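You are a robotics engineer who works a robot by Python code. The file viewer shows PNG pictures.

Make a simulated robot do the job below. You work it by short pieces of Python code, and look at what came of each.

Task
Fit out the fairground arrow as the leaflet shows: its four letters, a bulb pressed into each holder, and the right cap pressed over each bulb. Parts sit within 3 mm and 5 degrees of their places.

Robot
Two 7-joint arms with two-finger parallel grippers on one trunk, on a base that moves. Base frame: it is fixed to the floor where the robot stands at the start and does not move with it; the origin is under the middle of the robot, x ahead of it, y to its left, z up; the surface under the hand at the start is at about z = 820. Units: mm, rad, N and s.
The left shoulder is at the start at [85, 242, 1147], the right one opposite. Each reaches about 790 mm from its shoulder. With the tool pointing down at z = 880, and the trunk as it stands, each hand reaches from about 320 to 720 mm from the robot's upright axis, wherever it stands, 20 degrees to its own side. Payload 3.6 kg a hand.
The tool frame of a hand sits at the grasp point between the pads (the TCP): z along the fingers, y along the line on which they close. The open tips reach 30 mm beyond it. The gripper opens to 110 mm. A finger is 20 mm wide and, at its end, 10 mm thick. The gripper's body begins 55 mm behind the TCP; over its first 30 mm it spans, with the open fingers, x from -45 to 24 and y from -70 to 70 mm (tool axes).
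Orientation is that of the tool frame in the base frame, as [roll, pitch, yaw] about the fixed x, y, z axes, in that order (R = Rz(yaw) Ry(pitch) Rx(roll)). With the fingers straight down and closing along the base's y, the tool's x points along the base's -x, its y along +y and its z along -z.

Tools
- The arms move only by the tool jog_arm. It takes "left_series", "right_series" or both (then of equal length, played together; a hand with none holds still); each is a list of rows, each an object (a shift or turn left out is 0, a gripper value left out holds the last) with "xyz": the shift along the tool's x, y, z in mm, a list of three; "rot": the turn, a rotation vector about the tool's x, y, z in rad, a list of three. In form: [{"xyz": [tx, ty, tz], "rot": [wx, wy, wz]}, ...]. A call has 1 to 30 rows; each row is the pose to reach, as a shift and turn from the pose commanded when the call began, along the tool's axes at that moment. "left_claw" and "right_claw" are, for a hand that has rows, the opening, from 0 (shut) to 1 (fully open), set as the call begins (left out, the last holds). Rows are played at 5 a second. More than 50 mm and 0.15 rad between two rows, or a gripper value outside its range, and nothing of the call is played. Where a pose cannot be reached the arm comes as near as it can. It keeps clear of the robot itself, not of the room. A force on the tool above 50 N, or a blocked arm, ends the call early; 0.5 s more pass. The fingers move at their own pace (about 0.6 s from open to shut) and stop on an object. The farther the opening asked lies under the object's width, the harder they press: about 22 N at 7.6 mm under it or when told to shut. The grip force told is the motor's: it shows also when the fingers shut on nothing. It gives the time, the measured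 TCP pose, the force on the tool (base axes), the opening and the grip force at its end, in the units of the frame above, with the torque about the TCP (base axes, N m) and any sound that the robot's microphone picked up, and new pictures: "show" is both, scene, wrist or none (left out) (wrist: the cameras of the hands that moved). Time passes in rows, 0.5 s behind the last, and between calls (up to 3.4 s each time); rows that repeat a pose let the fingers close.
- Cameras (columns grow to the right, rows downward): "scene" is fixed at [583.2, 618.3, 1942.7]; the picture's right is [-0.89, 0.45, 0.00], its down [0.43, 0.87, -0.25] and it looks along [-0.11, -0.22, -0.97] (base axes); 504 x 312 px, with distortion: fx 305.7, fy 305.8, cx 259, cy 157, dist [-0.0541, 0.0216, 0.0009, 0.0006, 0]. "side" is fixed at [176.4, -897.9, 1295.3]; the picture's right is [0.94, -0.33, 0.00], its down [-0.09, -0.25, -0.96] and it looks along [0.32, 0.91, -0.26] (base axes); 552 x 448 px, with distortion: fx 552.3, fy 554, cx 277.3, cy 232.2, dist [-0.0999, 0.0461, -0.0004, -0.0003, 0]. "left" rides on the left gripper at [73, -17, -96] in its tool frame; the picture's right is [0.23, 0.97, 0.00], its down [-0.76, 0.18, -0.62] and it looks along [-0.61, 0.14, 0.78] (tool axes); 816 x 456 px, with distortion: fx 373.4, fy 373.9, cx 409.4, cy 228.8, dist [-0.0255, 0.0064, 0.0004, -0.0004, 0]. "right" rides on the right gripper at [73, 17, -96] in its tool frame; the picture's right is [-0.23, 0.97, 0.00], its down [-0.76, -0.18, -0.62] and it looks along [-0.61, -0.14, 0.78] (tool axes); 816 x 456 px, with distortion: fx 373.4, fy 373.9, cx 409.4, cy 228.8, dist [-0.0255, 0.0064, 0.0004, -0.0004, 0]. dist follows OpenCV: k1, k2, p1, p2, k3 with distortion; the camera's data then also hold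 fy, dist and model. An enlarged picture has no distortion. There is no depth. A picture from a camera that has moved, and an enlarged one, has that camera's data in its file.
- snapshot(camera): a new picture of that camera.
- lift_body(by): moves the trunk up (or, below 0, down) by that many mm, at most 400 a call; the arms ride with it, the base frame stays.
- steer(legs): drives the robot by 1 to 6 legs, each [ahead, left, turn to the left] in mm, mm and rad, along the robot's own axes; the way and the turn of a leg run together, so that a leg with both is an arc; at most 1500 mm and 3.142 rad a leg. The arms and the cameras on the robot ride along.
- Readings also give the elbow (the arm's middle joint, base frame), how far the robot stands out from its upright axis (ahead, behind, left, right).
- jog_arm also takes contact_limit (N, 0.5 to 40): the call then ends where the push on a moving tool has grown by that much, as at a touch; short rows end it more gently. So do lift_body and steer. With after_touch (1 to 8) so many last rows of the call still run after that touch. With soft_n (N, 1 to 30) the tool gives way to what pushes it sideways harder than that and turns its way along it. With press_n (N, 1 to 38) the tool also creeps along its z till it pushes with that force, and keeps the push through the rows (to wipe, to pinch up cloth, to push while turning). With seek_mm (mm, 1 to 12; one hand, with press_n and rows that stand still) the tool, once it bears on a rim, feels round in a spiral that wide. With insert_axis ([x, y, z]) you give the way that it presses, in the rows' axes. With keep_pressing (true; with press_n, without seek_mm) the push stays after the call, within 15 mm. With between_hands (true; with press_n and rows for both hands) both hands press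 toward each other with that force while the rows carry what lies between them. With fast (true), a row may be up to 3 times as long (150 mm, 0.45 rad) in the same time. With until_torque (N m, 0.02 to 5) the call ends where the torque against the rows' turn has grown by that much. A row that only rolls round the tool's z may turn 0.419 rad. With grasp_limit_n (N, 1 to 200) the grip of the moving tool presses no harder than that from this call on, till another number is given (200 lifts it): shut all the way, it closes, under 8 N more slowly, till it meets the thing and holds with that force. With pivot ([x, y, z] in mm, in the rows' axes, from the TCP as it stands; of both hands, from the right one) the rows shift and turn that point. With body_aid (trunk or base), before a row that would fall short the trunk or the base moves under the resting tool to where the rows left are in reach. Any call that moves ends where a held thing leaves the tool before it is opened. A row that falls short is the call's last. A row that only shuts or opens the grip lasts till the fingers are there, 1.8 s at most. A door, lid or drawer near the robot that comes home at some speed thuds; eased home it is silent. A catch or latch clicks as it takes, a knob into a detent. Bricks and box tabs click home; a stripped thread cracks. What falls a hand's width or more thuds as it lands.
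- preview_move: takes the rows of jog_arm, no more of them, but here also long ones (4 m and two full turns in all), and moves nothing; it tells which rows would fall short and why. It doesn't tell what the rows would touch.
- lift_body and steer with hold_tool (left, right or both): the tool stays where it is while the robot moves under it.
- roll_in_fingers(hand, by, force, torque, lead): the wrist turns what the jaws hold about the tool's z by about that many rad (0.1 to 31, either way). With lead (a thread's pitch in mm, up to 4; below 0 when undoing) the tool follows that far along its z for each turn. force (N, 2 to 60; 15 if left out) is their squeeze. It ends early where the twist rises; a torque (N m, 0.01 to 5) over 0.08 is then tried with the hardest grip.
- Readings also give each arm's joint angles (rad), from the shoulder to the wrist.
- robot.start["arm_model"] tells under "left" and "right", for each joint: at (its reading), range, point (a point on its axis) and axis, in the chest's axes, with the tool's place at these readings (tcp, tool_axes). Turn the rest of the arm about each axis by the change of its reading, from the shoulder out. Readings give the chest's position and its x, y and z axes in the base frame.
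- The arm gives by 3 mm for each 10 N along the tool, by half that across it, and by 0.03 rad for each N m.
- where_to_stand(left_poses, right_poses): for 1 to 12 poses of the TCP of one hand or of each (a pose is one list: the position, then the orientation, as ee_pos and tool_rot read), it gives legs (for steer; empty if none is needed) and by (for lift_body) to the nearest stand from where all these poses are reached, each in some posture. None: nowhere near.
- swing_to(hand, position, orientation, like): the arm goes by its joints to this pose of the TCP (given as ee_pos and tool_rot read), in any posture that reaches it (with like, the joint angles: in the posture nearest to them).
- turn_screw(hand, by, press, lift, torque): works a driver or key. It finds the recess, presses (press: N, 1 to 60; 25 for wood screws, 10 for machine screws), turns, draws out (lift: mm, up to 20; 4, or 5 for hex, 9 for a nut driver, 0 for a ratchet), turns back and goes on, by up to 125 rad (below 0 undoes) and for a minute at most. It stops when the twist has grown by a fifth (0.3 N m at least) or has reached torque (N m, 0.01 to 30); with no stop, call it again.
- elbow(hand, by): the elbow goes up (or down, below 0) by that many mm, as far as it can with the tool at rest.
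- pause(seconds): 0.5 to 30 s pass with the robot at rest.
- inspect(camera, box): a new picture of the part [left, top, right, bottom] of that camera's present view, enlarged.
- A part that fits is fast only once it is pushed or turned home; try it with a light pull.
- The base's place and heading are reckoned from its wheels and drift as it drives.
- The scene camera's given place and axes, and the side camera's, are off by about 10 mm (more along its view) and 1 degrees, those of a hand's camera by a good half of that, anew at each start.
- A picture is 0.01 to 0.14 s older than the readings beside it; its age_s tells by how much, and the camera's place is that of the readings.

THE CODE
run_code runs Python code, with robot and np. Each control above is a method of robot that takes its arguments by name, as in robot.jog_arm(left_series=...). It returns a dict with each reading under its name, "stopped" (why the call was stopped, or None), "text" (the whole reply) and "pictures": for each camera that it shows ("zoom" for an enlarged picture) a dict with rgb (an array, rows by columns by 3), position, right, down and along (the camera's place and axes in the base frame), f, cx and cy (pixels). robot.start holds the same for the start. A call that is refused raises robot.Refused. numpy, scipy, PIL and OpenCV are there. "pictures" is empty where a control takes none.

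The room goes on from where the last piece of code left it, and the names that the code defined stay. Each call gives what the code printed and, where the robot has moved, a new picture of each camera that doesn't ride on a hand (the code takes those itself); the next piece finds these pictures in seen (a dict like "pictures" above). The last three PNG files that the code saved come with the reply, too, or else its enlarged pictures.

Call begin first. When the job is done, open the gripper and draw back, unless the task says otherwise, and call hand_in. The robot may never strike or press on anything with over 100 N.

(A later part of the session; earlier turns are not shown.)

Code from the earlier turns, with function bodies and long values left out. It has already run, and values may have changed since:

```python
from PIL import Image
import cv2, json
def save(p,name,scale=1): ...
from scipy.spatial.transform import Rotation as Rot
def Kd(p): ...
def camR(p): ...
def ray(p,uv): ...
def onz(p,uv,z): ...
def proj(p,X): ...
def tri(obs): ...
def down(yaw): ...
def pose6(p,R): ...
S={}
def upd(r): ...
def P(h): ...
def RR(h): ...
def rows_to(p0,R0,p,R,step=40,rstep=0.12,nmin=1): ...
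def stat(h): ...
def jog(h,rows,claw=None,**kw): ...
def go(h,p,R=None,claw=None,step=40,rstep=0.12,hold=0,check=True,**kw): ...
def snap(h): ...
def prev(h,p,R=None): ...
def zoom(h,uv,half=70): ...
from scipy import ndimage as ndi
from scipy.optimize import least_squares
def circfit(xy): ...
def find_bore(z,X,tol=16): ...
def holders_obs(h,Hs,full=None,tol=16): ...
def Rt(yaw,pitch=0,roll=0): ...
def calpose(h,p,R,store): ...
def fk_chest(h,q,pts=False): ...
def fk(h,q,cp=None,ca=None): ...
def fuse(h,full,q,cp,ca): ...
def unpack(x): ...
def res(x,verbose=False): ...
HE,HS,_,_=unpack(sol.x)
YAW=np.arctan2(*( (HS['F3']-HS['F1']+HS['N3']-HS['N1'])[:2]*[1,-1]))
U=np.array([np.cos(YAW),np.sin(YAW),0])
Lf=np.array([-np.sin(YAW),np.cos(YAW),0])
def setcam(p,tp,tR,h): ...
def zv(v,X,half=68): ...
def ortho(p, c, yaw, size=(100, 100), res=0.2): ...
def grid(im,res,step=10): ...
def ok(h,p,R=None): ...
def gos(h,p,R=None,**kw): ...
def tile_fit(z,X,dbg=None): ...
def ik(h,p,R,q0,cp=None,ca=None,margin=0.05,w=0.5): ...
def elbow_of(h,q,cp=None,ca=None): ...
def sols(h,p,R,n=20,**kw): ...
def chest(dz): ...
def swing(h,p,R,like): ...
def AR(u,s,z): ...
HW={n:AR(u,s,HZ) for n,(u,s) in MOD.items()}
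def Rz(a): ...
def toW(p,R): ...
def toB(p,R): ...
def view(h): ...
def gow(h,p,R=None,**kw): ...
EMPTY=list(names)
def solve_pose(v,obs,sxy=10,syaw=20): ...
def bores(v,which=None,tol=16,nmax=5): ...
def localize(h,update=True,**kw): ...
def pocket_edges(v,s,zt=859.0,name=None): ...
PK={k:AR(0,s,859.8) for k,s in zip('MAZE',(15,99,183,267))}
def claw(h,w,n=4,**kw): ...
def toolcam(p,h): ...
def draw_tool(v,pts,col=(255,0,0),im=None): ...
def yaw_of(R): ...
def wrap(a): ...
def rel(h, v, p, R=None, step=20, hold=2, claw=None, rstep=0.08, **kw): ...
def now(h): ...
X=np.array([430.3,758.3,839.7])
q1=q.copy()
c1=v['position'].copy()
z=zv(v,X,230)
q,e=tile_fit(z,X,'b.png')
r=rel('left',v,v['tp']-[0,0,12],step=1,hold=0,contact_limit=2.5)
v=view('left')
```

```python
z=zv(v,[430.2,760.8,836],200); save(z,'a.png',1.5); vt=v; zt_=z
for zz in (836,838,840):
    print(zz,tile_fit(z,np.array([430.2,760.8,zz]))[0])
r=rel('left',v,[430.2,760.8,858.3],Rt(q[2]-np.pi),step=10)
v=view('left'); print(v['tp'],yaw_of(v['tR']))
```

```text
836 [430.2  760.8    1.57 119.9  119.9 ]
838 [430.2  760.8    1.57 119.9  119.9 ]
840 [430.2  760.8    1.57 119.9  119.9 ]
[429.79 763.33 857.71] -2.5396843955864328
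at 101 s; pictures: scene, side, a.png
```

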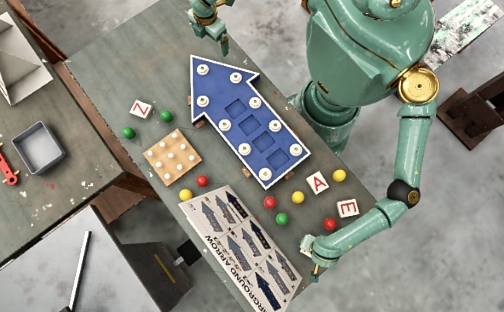

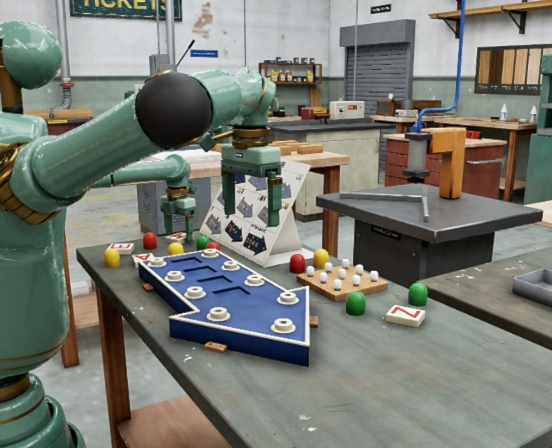

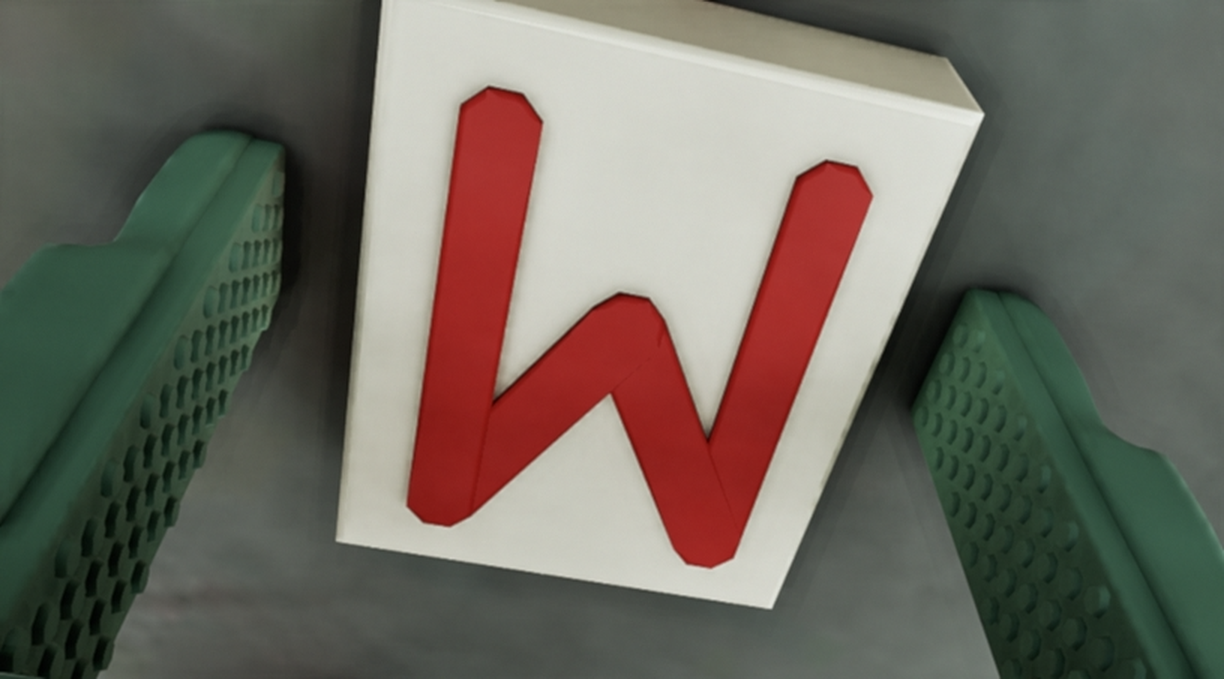

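```python
def px(u,v,s=1.5): return ((u+0.5)/s-0.5,(v+0.5)/s-0.5)
b=onz(zt_,px(947,58),820)
for zz in (835,836,837,838,839):
    c=[onz(zt_,px(*uv),zz) for uv in ((984,114),(773,608),(336,541))]
    print(zz,(c[0]-b)[:2],np.linalg.norm(c[0]-c[1]),np.linalg.norm(c[1]-c[2]))
rel('left',v,[430.2,761.3,858.0],v['tR'],step=10)
v=view('left'); print(v['tp'])
claw('left',0,6,grasp_limit_n=20); print(stat('left'))
v=view('left'); print(v['tp'])
rel('left',v,v['tp']+[0,0,15],step=5,hold=0); print(stat('left'))
gow('left',[430,740,950],hold=2); print(stat('left'))
v=view('left'); save(v,'a.png')
```

```text
835 [-0.06 -0.33] 69.26112059235683 57.33056026033565
836 [-0.03  0.18] 68.59861008771674 56.782170368798646
837 [-0.01  0.69] 67.93609958307663 56.23378047726163
838 [0.02 1.21] 67.27358907843664 55.6853905857247
839 [0.04 1.72] 66.61107857379646 55.137000694187556
[429.98 760.1  858.49]
left p=[429.7 759.8 858.5] rot=[3.141, 0.001, 0.597] F=[0.9, -1.0, 0.2] w=54.9 gf=21.9 stop=None
[429.51 761.02 858.38]
left p=[432.3 760.3 874.4] rot=[3.141, -0.001, 0.597] F=[0.8, 0.0, -0.2] w=54.9 gf=21.9 stop=None
left p=[430.6 735.8 948.9] rot=[3.141, 0.001, 0.597] F=[-0.3, -0.4, -0.1] w=55.2 gf=21.6 stop=None
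at 105 s; pictures: scene, side, a.png
```

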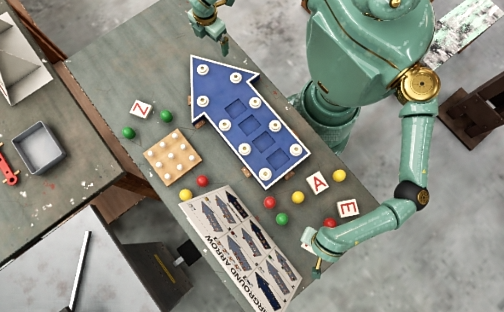

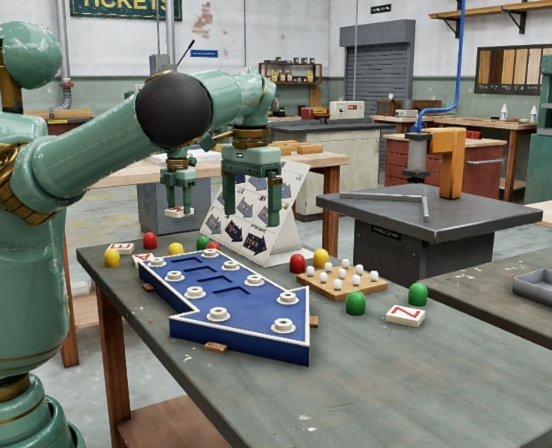

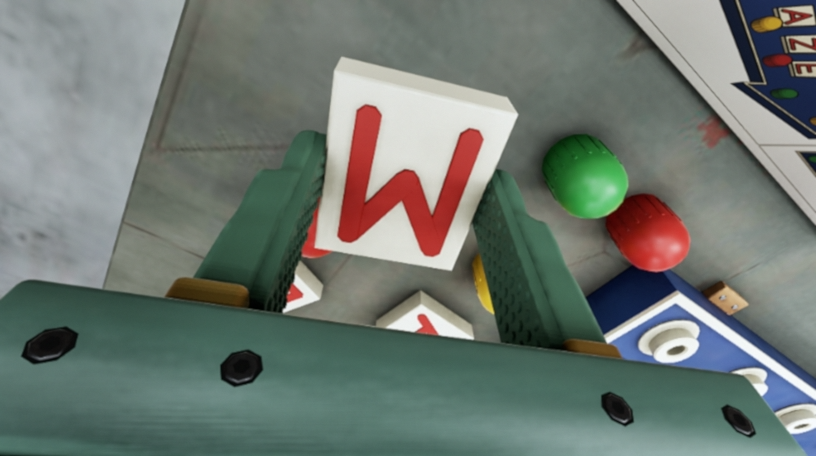

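```python
gow('left',[400,600,980],Rt(-1.2))
gow('left',[*PK['M'][:2],930],Rt(YAW),hold=2)
v=localize('left',update=False); save(v,'a.png'); print(v['tp']-PK['M'],yaw_of(v['tR'])-YAW,S['left_joint angles'],S['left_elbow'])
def edge_pts(z,A,B,N,n=25,rng_=2.0,ch='min',lo=0.06,hi=0.94):
    # along the 3D segment A-B find the strongest bright-to-dark edge along N (outward); returns 3D points
    g=z['rgb'].astype(np.float32); g=g.min(2) if ch=='min' else g[...,ch]
    g=cv2.GaussianBlur(g,(0,0),0.8); ts=np.arange(-rng_,rng_+1e-6,0.04); out=[]
    for s in np.linspace(lo,hi,n):
        C=A+(B-A)*s; uv=proj(z,C+ts[:,None]*N)
        if uv.min()<2 or uv[:,0].max()>g.shape[1]-3 or uv[:,1].max()>g.shape[0]-3: continue
        pr=ndi.map_coordinates(g,[uv[:,1],uv[:,0]],order=1); d=-ndi.gaussian_filter1d(pr,2,order=1); i=np.argmax(d)
        if 2<i<len(ts)-3 and d[i]>2: out.append((s,ts[i],d[i]))
    return np.array(out).reshape(-1,3)
def tile_inhand(h,v,zb=38.4,name='b.png'):
    t=toolcam(v,h); z=toolcam(zoom(h,proj(t,[3,0,zb-12]),235),h); zt=zb-15.7
    ex,ey=np.array([1.,0,0]),np.array([0,1.,0]); out={}
    for k,A,B,N,kw in (('near',[34,-28,zb],[34,28,zb],ex,{}),('far',[-34,-28,zt],[-34,28,zt],-ex,{}),('-y',[14,-28,zt],[33,-28,zt],-ey,{}),('+y',[14,28,zt],[33,28,zt],ey,{}),('-y2',[-33,-28,zt],[-15,-28,zt],-ey,{}),('+y2',[-33,28,zt],[-15,28,zt],ey,{})):
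        e=edge_pts(z,np.array(A,float),np.array(B,float),N,rng_=3.5)
        if len(e)>4:
            c=np.polyfit(e[:,0]-0.5,e[:,1],1); out[k]=(round(np.median(e[:,1]),2),round(c[0]/np.linalg.norm(np.subtract(B,A)),4),len(e))
    save(z,name,1.3); print(out); return out
e=tile_inhand('left',v)
```

```text
loc [('F2', np.float64(7.04))] corr [ 1.27 -1.01  0.07 -0.04 -0.04  0.01] res 0.001
[ 3.59 -3.48 70.52] 0.005364939169981431 [1.805, 0.522, -1.728, 1.81, 2.107, -1.716, 1.812] [234.2, 660.5, 1162.1]
{'near': (np.float64(-1.38), np.float64(-0.0052), 25), 'far': (np.float64(2.56), np.float64(0.0087), 16), '-y': (np.float64(0.34), np.float64(-0.0044), 25), '+y': (np.float64(0.62), np.float64(0.007), 25), '-y2': (np.float64(0.62), np.float64(-0.0052), 25), '+y2': (np.float64(0.34), np.float64(0.0041), 25)}
at 111 s; pictures: scene, side, a.png, b.png
```

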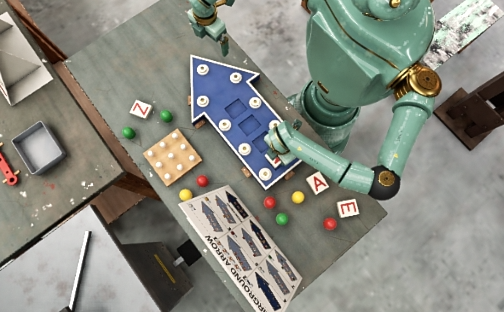

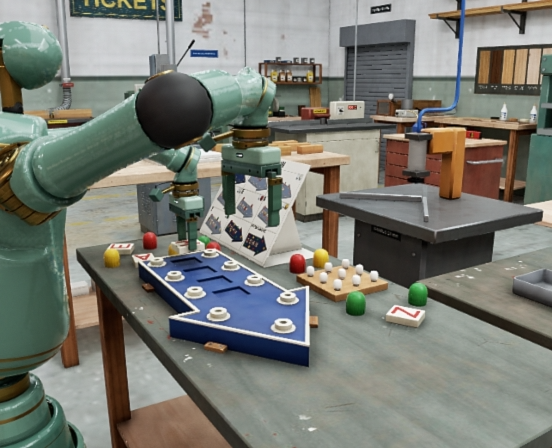

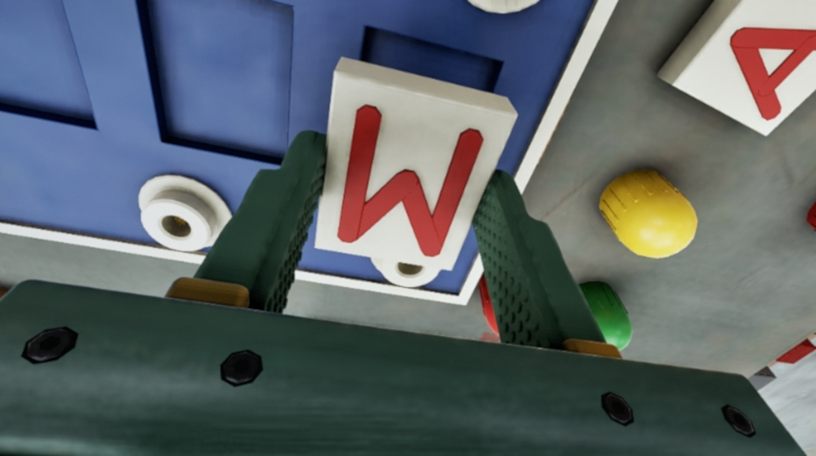

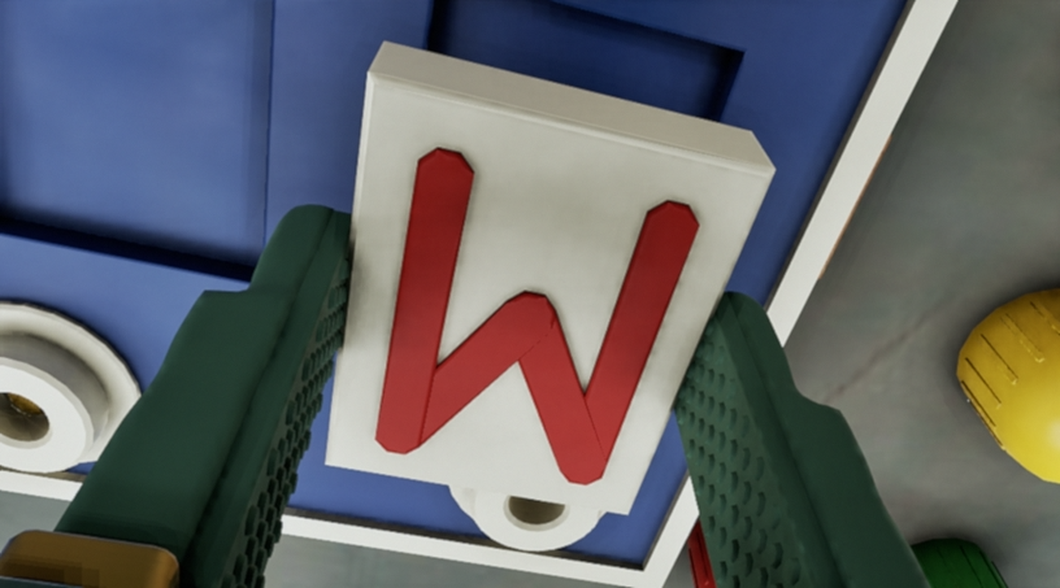

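```python
def tile_pose(h,v,zb=37.0,name='b.png'):
    # fit x,y,z,yaw of a 56x68x16 tile in the tool frame
    t=toolcam(v,h); z=toolcam(zoom(h,proj(t,[3,0,zb-12]),235),h); zt=zb-15.7; cam=z['position']
    ex,ey=np.array([1.,0,0]),np.array([0,1.,0]); pts=[]
    for ax,val,zz,A,B,N in ((0,34,0,[34,-28,zb],[34,28,zb],ex),(0,-34,-15.7,[-34,-28,zt],[-34,28,zt],-ex),(1,-28,-15.7,[14,-28,zt],[31,-28,zt],-ey),(1,28,-15.7,[14,28,zt],[31,28,zt],ey),(1,-28,-15.7,[-31,-28,zt],[-17,-28,zt],-ey),(1,28,-15.7,[-31,28,zt],[-17,28,zt],ey)):
        A=np.array(A,float);B=np.array(B,float)
        for s,tt,d in edge_pts(z,A,B,N,rng_=3.5): pts.append((ax,val,zz,A+(B-A)*s+tt*N-cam))
    def f(q):
        out=[]
        for ax,val,zz,d in pts:
            X=cam+d*(q[2]+zz-cam[2])/d[2]; Y=Rz(-q[3])@(X-[q[0],q[1],0]); out.append(Y[ax]-val)
        return np.array(out)
    o=least_squares(f,[0,0,zb,0],loss='cauchy',f_scale=0.1); save(z,name,1.3)
    print('tile in hand',o.x[:3],round(o.x[3],4),'res',np.median(abs(o.fun)).round(3),len(pts)); return o.x
T=tile_pose('left',v)
def tile_target(k,T,gap,psi=None):
    R=Rt((YAW if psi is None else psi)+T[3]); return PK[k]+[0,0,gap]-R@T[:3],R
def report(v,p,R):
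    d=v['tp']-p; print('off u,l,z',np.array([d@U,d@Lf,d[2]]),'rot mrad',1000*Rot.from_matrix(v['tR']@R.T).as_rotvec())
for gap in (20,11,5):
    p,R=tile_target('M',T,gap); rel('left',v,p,R,step=6,hold=2)
    v=localize('left',update=False); report(v,p,R)
save(v,'a.png')
```

```text
tile in hand [-0.86 -0.27 36.52] 0.0058 res 0.016 141
loc [('F2', np.float64(7.03))] corr [-0.24  0.12 -0.01  0.01  0.01 -0.01] res 0.0
off u,l,z [-1.8   2.52  1.47] rot mrad [ 1.8   3.16 -1.2 ]
loc [('F2', np.float64(7.0))] corr [-0.21  0.04 -0.01  0.    0.01 -0.01] res 0.0
off u,l,z [ 0.65 -0.28 -0.9 ] rot mrad [-3.21 -3.   -0.76]
loc [('F2', np.float64(6.97))] corr [ 0.53 -0.53  0.04 -0.02 -0.02 -0.  ] res 0.0
off u,l,z [-0.63  1.05  1.5 ] rot mrad [-2.63 -3.94 -0.31]
at 114 s; pictures: scene, side, b.png, a.png
```

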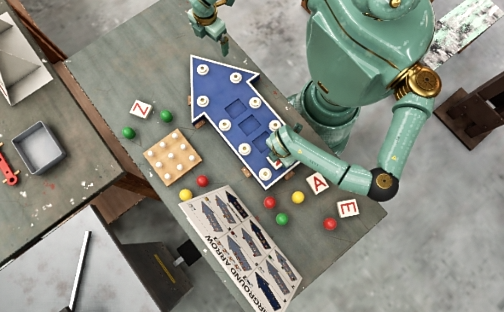

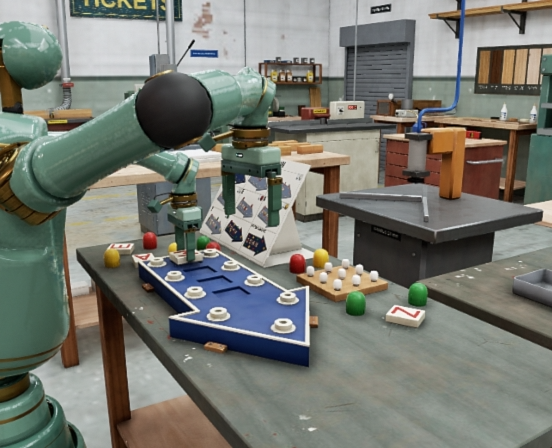

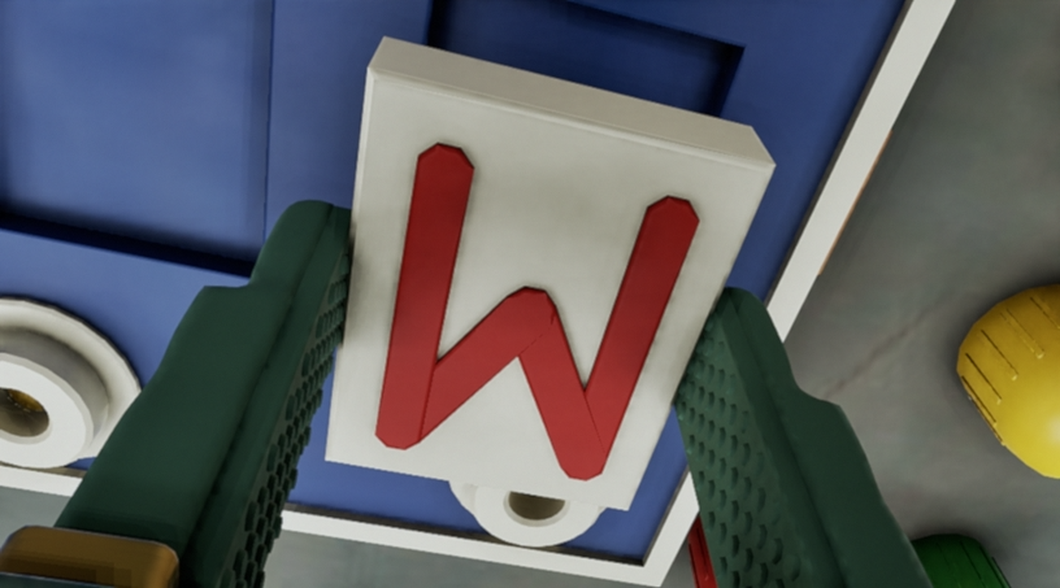

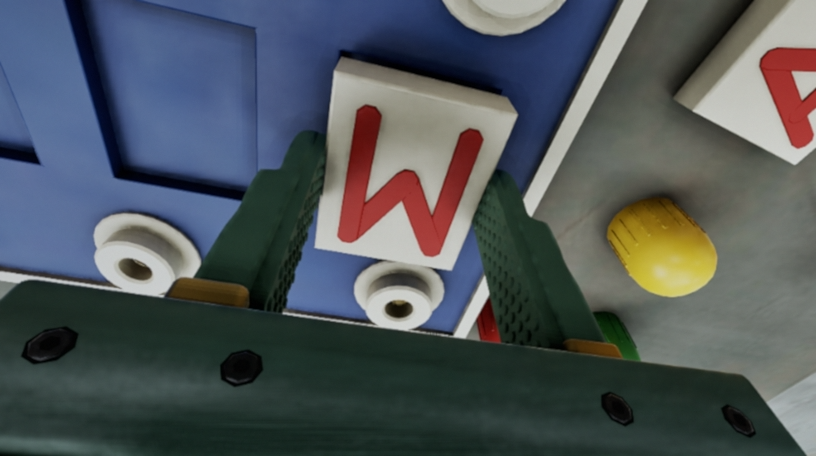

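```python
OPEN=list('MAZE')
def bores(v,which=None,tol=16,nmax=5):
    obs=[];used=[]
    for n in sorted(which or EMPTY,key=lambda n:np.linalg.norm(HW[n]-v['position'])):
        X=HW[n]
        if (X-v['position'])@v['along']<40: continue
        uv=proj(v,X)
        if not(20<uv[0]<796 and 15<uv[1]<330): continue
        z=zv(v,X,max(68,int(373*45/np.linalg.norm(X-v['position'])))); b=find_bore(z,X,tol)
        if b is None or b[2]>0.12 or abs(b[1]-7.1)>0.3: continue
        y=camR(z).T@(b[0]-z['position']); obs.append((X,y[:2]/y[2])); used.append((n,round(float(b[1]),2)))
        if len(obs)>=nmax: break
    return obs,used
def pocket_obs(v,k,sides='LRFN',half=None):
    c=PK[k]; 
    ctr=c-U*30 if sides=='N' else c
    uv=proj(v,ctr)
    if not(0<uv[0]<816 and -20<uv[1]<330): return [],None
    z=zv(v,ctr,half or min(300,int(373*85/np.linalg.norm(c-v['position'])))); Rc=camR(z); out=[]
    b=z['rgb'].astype(int); blue=(b[...,2]>b[...,0]+6)&(b[...,2]>b[...,1]+3)
    for sd_,N,dist,Tn,L in (('L',Lf,28.6,U,31),('R',-Lf,28.6,U,31),('F',U,34.6,Lf,25),('N',-U,34.6,Lf,25)):
        if sd_ not in sides: continue
        A=c+N*dist-Tn*L; B=c+N*dist+Tn*L
        for s,tt,d in edge_pts(z,A,B,-N,n=12,rng_=2.2,ch=2,lo=0,hi=1):
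            X=A+(B-A)*s-tt*N; u1,u2=proj(z,[X+N*1.5,X-N*0.6]).round().astype(int)
            try:
                if not(blue[u1[1],u1[0]] and b[u2[1],u2[0],0]<b[u1[1],u1[0],0]-5): continue
            except IndexError: continue
            out.append((c+N*dist,N,Rc.T@(X-z['position']),k+sd_))
    return out,z
def solve_pose2(v,obs,eobs,sxy=3,syaw=2.5):
    h=v['hand']
    def f(d):
        R1=Rot.from_rotvec(d[3:]/1000).as_matrix()@v['tR']; c=v['tp']+d[:3]+R1@HE[h][0]; Rc=R1@HE[h][1]
        out=[d[:2]/sxy,[d[2]/0.6],d[3:5]/1.3,[d[5]/syaw]]
        for X,n in obs:
            Y=Rc.T@(X-c); out.append((Y[:2]/Y[2]-n)*Y[2]/0.07)
        for X,N,y,_ in eobs:
            w=Rc@y; Q=c+w*(X[2]-c[2])/w[2]; out.append([(Q-X)@N/0.35])
        return np.concatenate(out)
    o=least_squares(f,np.zeros(6),loss='soft_l1',f_scale=1.5); d=o.x
    er=o.fun[6+2*len(obs):]*0.35; tags=np.array([e[3] for e in eobs])
    print('   corr',d,'bore res',o.fun[6:6+2*len(obs)]*0.07,{t:(round(float(np.median(er[tags==t])),2),int((tags==t).sum())) for t in sorted(set(tags.tolist()))})
    return setcam(v,v['tp']+d[:3],Rot.from_rotvec(d[3:]/1000).as_matrix()@v['tR'],h)
def loc_tile(h,k):
    v=view(h); obs,used=bores(v,nmax=3); eo,z=pocket_obs(v,k,'N',130)
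    if z is not None: save(z,'b.png',1.3)
    for j in OPEN:
        if j!=k and np.linalg.norm(PK[j]-PK[k])<100: eo+=pocket_obs(v,j)[0]
    print('  ',used); return solve_pose2(v,obs,eo)
v=loc_tile('left','M'); report(v,p,R)
```

```text
[('F2', 6.97)]
   corr [ 0.97 -0.84 -0.41  0.38 -0.55  1.11] bore res [-0.03  0.01] {'AF': (0.02, 11), 'AL': (0.03, 9), 'AN': (0.28, 5), 'AR': (0.09, 11), 'MN': (-0.13, 12)}
off u,l,z [-0.27  0.66  1.05] rot mrad [-2.23 -4.47  0.8 ]
at 114 s; pictures: b.png
```

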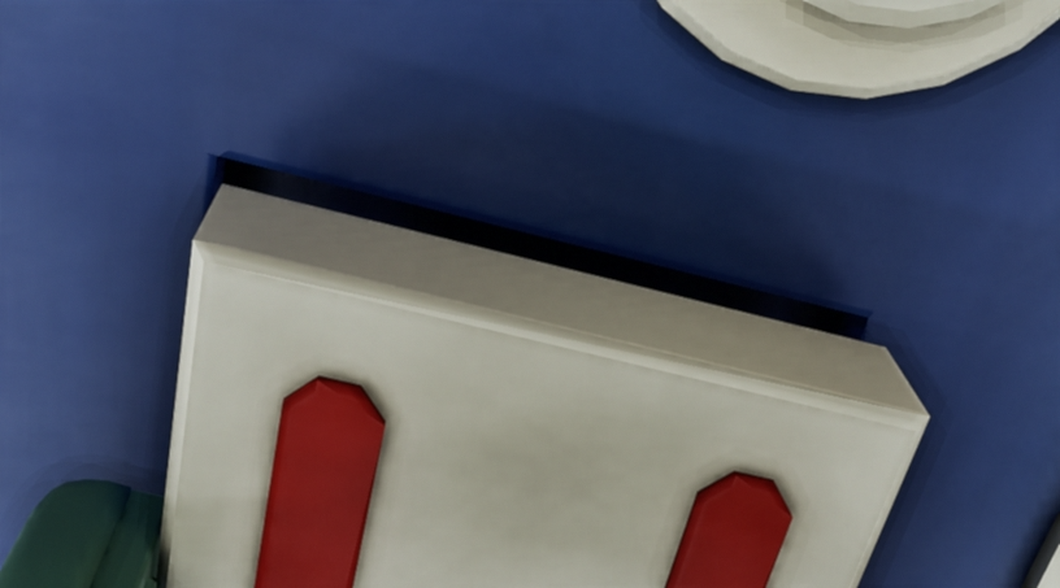

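```python
def nudge(h,v,p,R,g=0.7,gr=0.5,**kw):
    d=p-v['tp']; d[:2]*=g
    Rn=Rot.from_rotvec(gr*Rot.from_matrix(R@v['tR'].T).as_rotvec()).as_matrix()@v['tR']
    return rel(h,v,v['tp']+d,Rn,**kw)
p,R=tile_target('M',T,1.5); nudge('left',v,p,R,step=2,contact_limit=4); print(stat('left'))
v=loc_tile('left','M'); report(v,p,R)
p,R=tile_target('M',T,-9); r=nudge('left',v,p,R,gr=0,step=1.2,hold=0,contact_limit=4); print(stat('left'))
v=loc_tile('left','M'); p,R=tile_target('M',T,0); report(v,p,R); save(v,'a.png')
```

```text
left p=[394.  427.2 897.5] rot=[3.141, -0.005, -2.928] F=[-0.1, 0.5, 0.3] w=55.2 gf=21.9 stop=None
   [('F1', 7.02)]
   corr [ 0.49 -0.18  0.06  1.5  -0.42  1.67] bore res [-0.01  0.04] {'AF': (0.02, 11), 'AL': (0.09, 9), 'AN': (0.35, 4), 'AR': (0.08, 11), 'MN': (-0.14, 12)}
off u,l,z [ 1.09 -0.5  -0.01] rot mrad [2.8  3.82 0.37]
left p=[393.7 427.6 897.2] rot=[3.139, -0.006, -2.928] F=[-1.0, 0.0, 0.1] w=55.2 gf=21.7 stop=stopped in row 3 (left hand): the force on the tool changed by as much as was asked; the commanded pose now lies on the row's line, as far along as the tool got
   [('F1', 6.99)]
   corr [ 0.59 -0.5   0.24  1.76 -0.53  1.19] bore res [-0.02  0.06] {'AF': (0.03, 11), 'AL': (0.07, 8), 'AN': (0.31, 5), 'AR': (0.07, 11), 'MN': (-0.16, 12)}
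off u,l,z [ 1.11 -1.41  1.44] rot mrad [2.88 5.2  0.22]
at 116 s; pictures: scene, side, b.png, a.png
```

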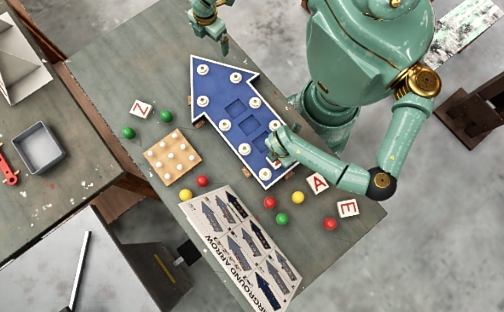

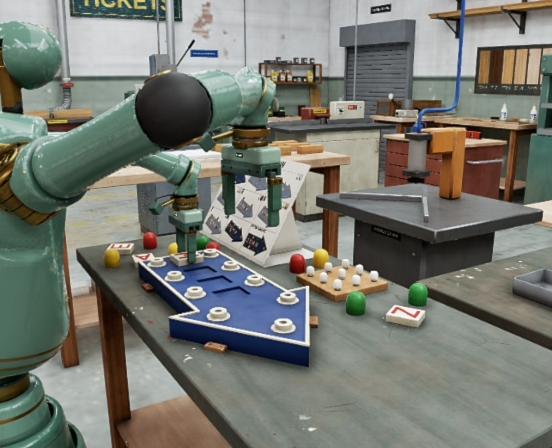

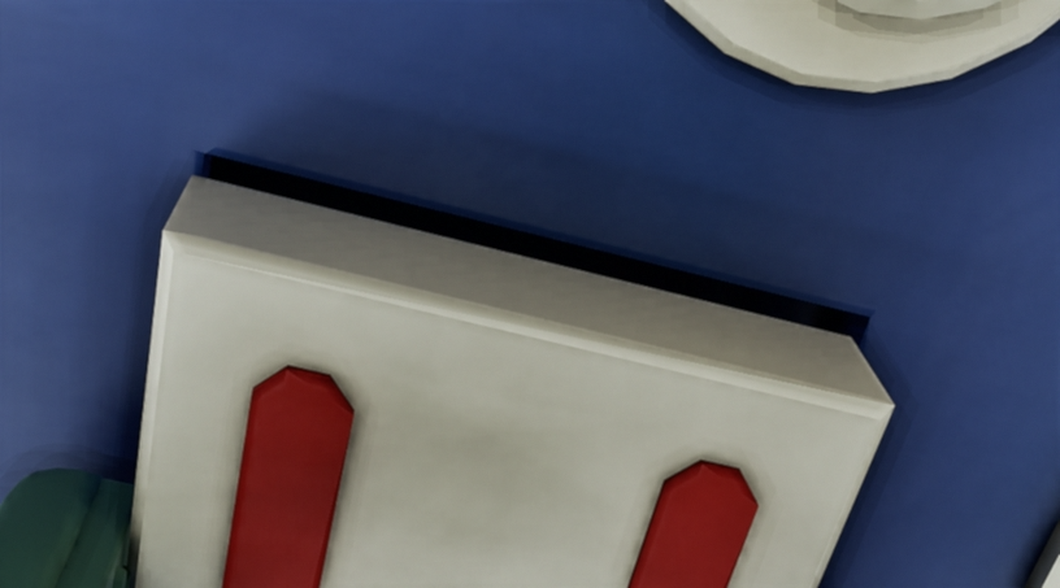

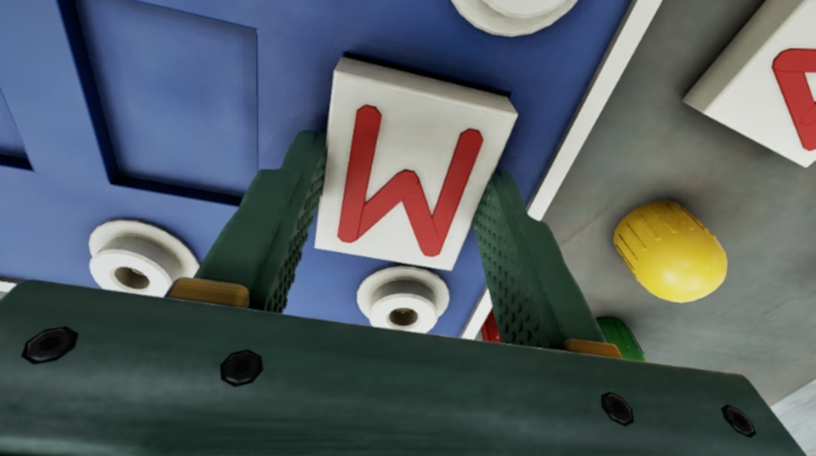

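```python
p,R=tile_target('M',T,1.6); nudge('left',v,p,R,g=0.8,gr=0,step=2); print(stat('left'))
v=loc_tile('left','M'); report(v,p,R)
r=jog('left',[dict(xyz=[0,0,0])]*3,press_n=8,seek_mm=3); print(r['text'])
v=loc_tile('left','M'); p,R=tile_target('M',T,0); report(v,p,R); save(v,'a.png')
```

```text
left p=[392.6 428.2 897. ] rot=[3.139, -0.006, -2.928] F=[0.7, -0.9, -0.5] w=55.2 gf=21.4 stop=None
   [('F1', 7.01)]
   corr [ 1.19 -0.42  0.03  1.15 -0.32  2.34] bore res [-0.01  0.04] {'AF': (0.01, 11), 'AL': (0.08, 8), 'AN': (0.3, 5), 'AR': (0.06, 11), 'MN': (-0.14, 12)}
off u,l,z [ 0.02 -0.05  0.13] rot mrad [3.28 4.64 0.63]
clock: 134.2
left_ee_pos: [392.2, 428.1, 891.3]
left_tool_rot: [3.135, 0.003, -2.925]
left_wrist_force: [4.3, 1.7, 8.0]
left_mean force: [0.37, 0.04, 6.39]
left_wrist_torque: [-0.05, -0.09, -0.49]
left_grip_width: 55.2
left_grip_force: 22.4
left_joint angles: [1.731, 0.525, -1.765, 1.813, 1.995, -1.653, 1.799]
left_elbow: [231.3, 664.4, 1139.2]
right_ee_pos: [444.3, 19.6, 1088.7]
right_tool_rot: [-3.14, -0.001, -2.729]
right_wrist_force: [-0.5, -0.8, 0.2]
right_mean force: [0.0, 0.06, 0.0]
right_wrist_torque: [0.01, 0.02, 0.01]
right_grip_width: 110.0
right_grip_force: 0.1
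right_joint angles: [2.522, 1.025, -2.094, 1.96, 2.597, -1.925, 1.255]
right_elbow: [273.1, -215.4, 1266.6]
left joints allow a turn about the tool's z of: [5.236, -1.571]
the left tool went since the first touch: [-2.1, -0.2, -0.9]
trunk travel left (down, up): [-266.0, 497.0]
robot x, y, heading: [-46.7, 217.8, 0.211]
stands out: [527.0, 287.0, 438.0, 570.0]
chest position: [13.8, 233.8, 1152.2]
chest axes: [[0.9617, 0.2065, -0.1801], [-0.2099, 0.9777, 0.0002], [0.1761, 0.0376, 0.9836]]
   []
   corr [ 0.8  -0.5  -0.82  0.38  0.14 -0.8 ] bore res [] {'AF': (0.01, 10), 'AL': (0.02, 8), 'AN': (0.05, 5), 'AR': (0.02, 11)}
off u,l,z [-1.06 -0.15 -6.66] rot mrad [ 6.49 -2.31  0.3 ]
at 134 s; pictures: scene, side, b.png, a.png
```

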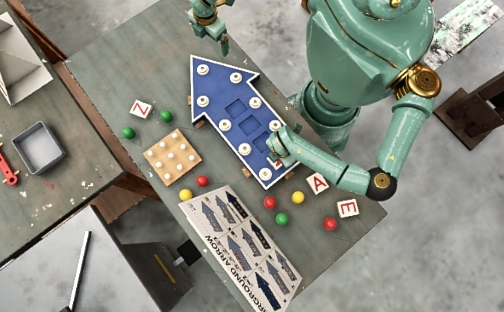

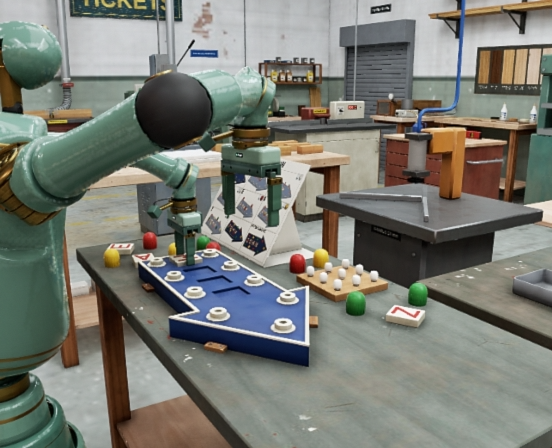

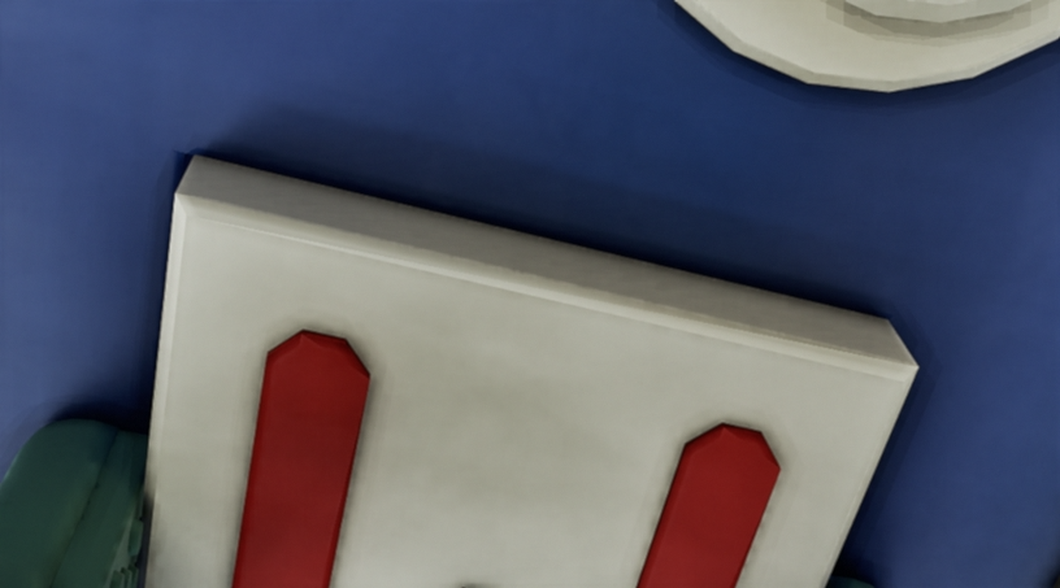

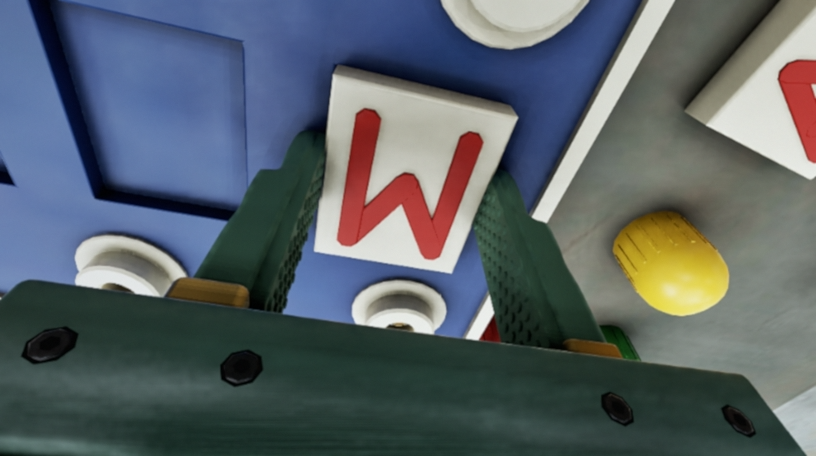

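```python
claw('left',66,4); print(stat('left'))
v=view('left'); rel('left',v,v['tp']+[0,0,30],step=10,hold=0)
OPEN.remove('M')
claw('left',110,1)
gow('left',AR(-50,15,990),Rt(YAW),hold=2)
v=localize('left'); save(v,'a.png')
def check_tile(v,k,name='b.png'):
    X=PK[k]+[0,0,8.5]; z=zv(v,X,int(373*80/np.linalg.norm(X-v['position'])))
    cam=z['position']; pts=[]
    for ax,val,A,B,N in ((0,-34,X-34*U-24*Lf,X-34*U+24*Lf,-U),(0,34,X+34*U-24*Lf,X+34*U+24*Lf,U),(1,28,X+28*Lf-30*U,X+28*Lf+30*U,Lf),(1,-28,X-28*Lf-30*U,X-28*Lf+30*U,-Lf)):
        e=edge_pts(z,A,B,N,rng_=3.5); 
        if len(e)>3: print(k,ax,val,np.median(e[:,1]).round(2),np.polyfit(e[:,0],e[:,1],1)[0].round(2),len(e))
    Image.fromarray(grid(ortho(z,X,YAW,(90,90),0.12),0.12,5)).save(name)
check_tile(v,'M')
```

```text
left p=[392.3 428.5 891.4] rot=[3.135, 0.001, -2.925] F=[-0.5, -0.5, 0.3] w=66.1 gf=0.1 stop=None
loc [('F2', 7.06), ('F3', 6.97)] corr [ 1.34  0.07 -0.24  0.32  0.21 -0.98] res 0.004
{'t': array([2.62, 0.56, 0.  ]), 'a': np.float64(0.002754909641901071)}
M 0 -34 -0.38 -0.1 25
M 0 34 1.14 0.01 25
M 1 28 0.78 0.01 25
M 1 -28 -0.06 -0.01 25
at 139 s; pictures: scene, side, a.png, b.png
```

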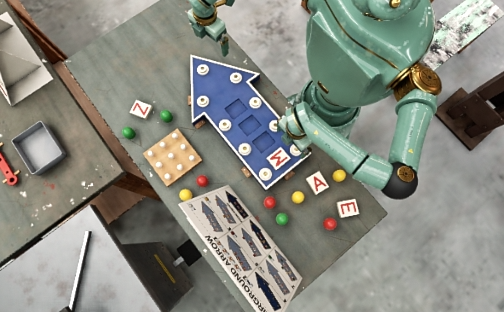

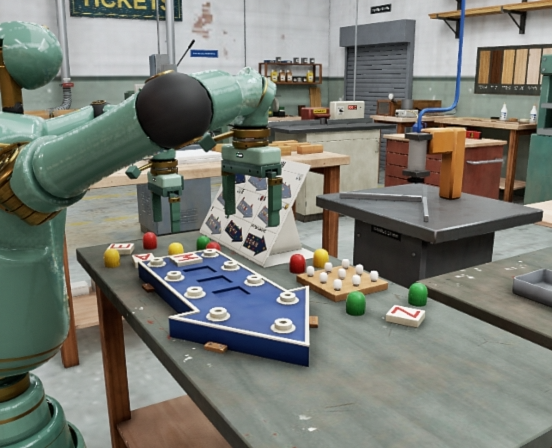

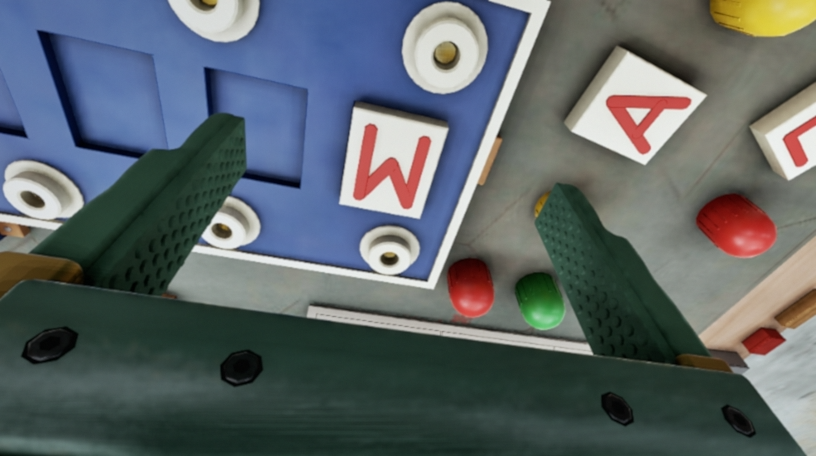

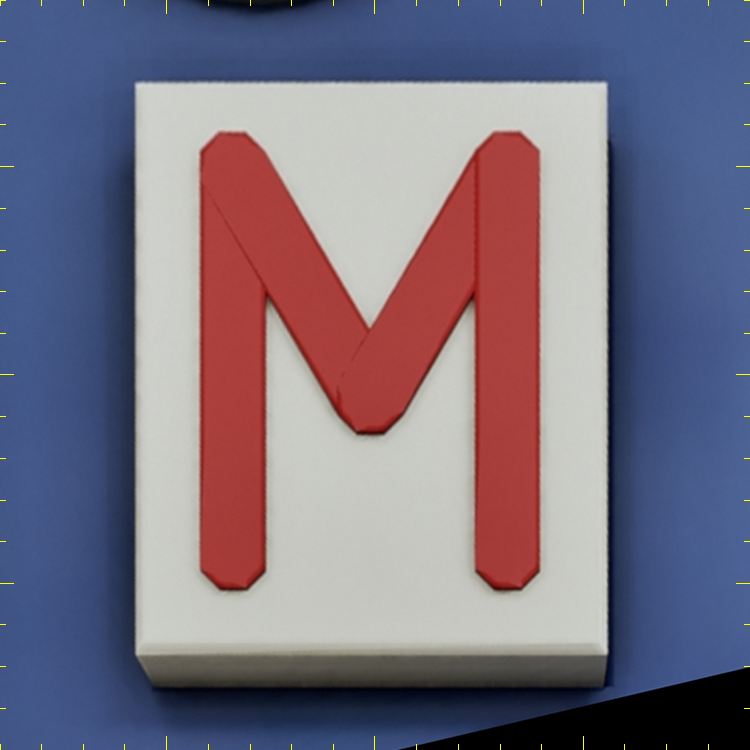

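```python
def tile_meas(v,X,psi,name='b.png'):
    X=np.array([X[0],X[1],837.2]); z=zv(v,X,min(300,int(373*88/np.linalg.norm(X-v['position']))))
    q,e=tile_fit(z,X,name); a=psi+wrap(2*(q[2]-psi))/2
    print('tile',q[:2],round(a,4),q[3:],round(e,3)); assert abs(q[3]-67.5)<2 and abs(q[4]-55.5)<2
    return np.array([q[0],q[1],837.2]),a
def pick_tile(h,X,psi,w=72):
    claw(h,w,1)
    gow(h,[X[0],X[1],935],Rt(psi),hold=2)
    v=view(h); X,psi=tile_meas(v,X,psi)
    rel(h,v,[X[0],X[1],885],Rt(psi)); v=view(h); X,psi=tile_meas(v,X,psi); save(v,'a.png')
    rel(h,v,[X[0],X[1],866],Rt(psi),step=8,contact_limit=4); v=view(h); assert not S['stopped']
    nudge(h,v,np.array([X[0],X[1],859.0]),Rt(psi),step=4,contact_limit=4); v=view(h); print(v['tp']-X); assert not S['stopped']
    if abs(v['tp'][2]-858.9)>0.8:
        nudge(h,v,np.array([X[0],X[1],858.9]),Rt(psi),g=0.5,step=4); v=view(h); print(v['tp']-X)
    claw(h,0,6,grasp_limit_n=20); print(stat(h)); assert 52<S[h+'_grip_width']<58
    v=view(h); rel(h,v,v['tp']+[0,0,15],step=5,hold=0)
    gow(h,[X[0],X[1],950],hold=1); v=view(h); save(v,'c.png'); print(stat(h))
gow('left',[301.5,571,990],Rt(-1.52))
pick_tile('left',[301.5,571],-1.52)
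```

```text
tile [302.04 569.85] -1.5162 [67.45 55.04] 0.037
tile [302.01 569.13] -1.5181 [67.61 54.95] 0.054
[-1.81 -0.26 21.56]
left p=[299.2 568.6 859.5] rot=[3.136, -0.002, 1.621] F=[-0.2, 1.1, 1.8] w=54.9 gf=22.2 stop=None
left p=[303.  568.3 950.2] rot=[3.136, -0.002, 1.621] F=[0.1, -0.2, -1.1] w=54.9 gf=22.2 stop=None
at 151 s; pictures: scene, side, b.png, a.png, c.png
```

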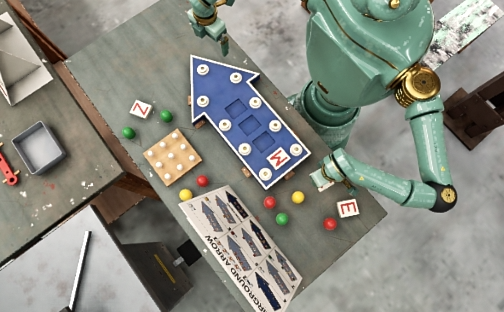

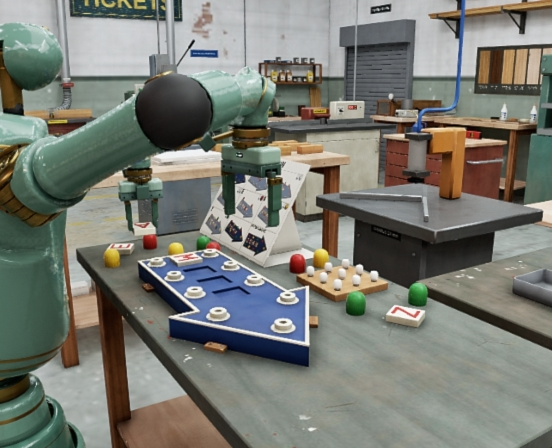

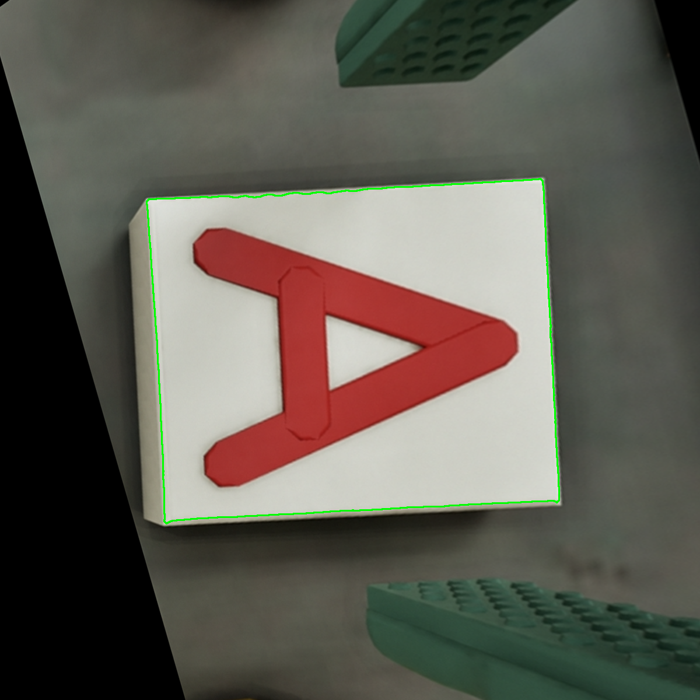

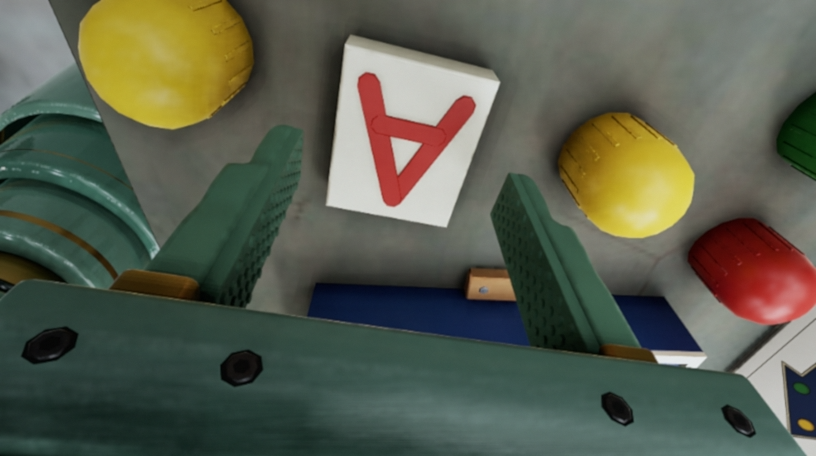

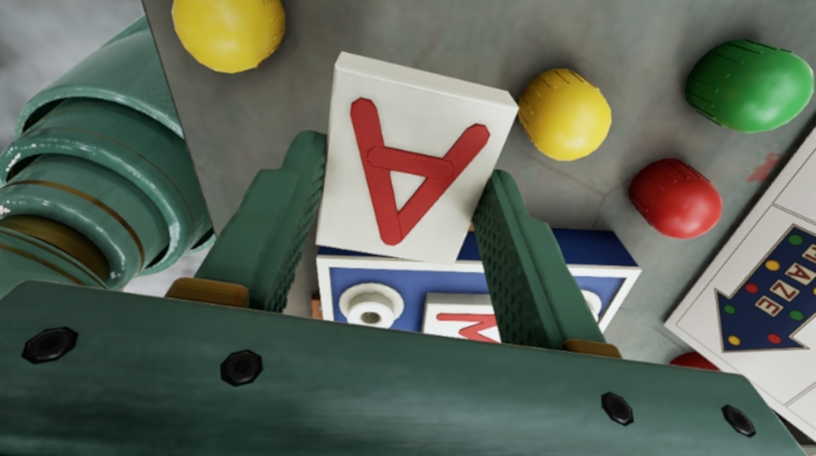

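```python
def hover_tile(h,k,psi=YAW):
    gow(h,[*PK[k][:2],930],Rt(psi),hold=2)
    v=view(h); T=tile_pose(h,v,name='c.png')
    for gap,g in ((20,0.8),(11,0.7),(6,0.6),(3.5,0.6)):
        p,R=tile_target(k,T,gap,psi); nudge(h,v,p,R,g=g,step=6,hold=2)
        v=loc_tile(h,k); report(v,p,R)
    save(v,'a.png'); return v,T
gow('left',[370,480,960],Rt(-0.5))
v,T=hover_tile('left','A')
```

```text
tile in hand [ 0.62 -0.28 37.48] 0.001 res 0.025 147
   [('F3', 7.01)]
   corr [-0.44 -0.67 -0.91  0.61 -0.14  1.25] bore res [-0.01 -0.02] {'AN': (-0.1, 12), 'ZF': (-0.08, 10), 'ZL': (0.07, 11), 'ZN': (0.36, 3), 'ZR': (0.1, 11)}
off u,l,z [-0.29 -2.13 -0.73] rot mrad [1.6  1.21 2.64]
   [('F2', 7.07)]
   corr [-0.29 -0.93 -0.34  1.39 -0.43  0.99] bore res [-0.02  0.05] {'AN': (-0.14, 12), 'ZF': (0.05, 11), 'ZL': (0.09, 10), 'ZN': (0.28, 5), 'ZR': (0.09, 11)}
off u,l,z [-1.3  -0.54  0.93] rot mrad [2.62 1.5  3.55]
   [('N1', 7.07), ('F2', 7.04)]
   corr [-1.15 -0.1  -0.31  0.84  0.16  0.12] bore res [-0.    0.    0.02  0.04] {'AN': (-0.3, 1), 'ZF': (0.1, 11), 'ZL': (0.13, 9), 'ZN': (0.18, 4), 'ZR': (0.04, 11)}
off u,l,z [-1.18 -0.13 -0.01] rot mrad [1.65 2.63 2.05]
   [('F2', 7.03)]
   corr [-1.12 -0.18 -0.12  1.05 -0.36  1.69] bore res [-0.01  0.04] {'AN': (-0.18, 10), 'ZF': (0.03, 11), 'ZL': (0.1, 9), 'ZN': (0.28, 4), 'ZR': (0.08, 11)}
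off u,l,z [-0.04 -0.02  0.49] rot mrad [2.42 1.78 2.9 ]
at 158 s; pictures: scene, side, c.png, b.png, a.png
```

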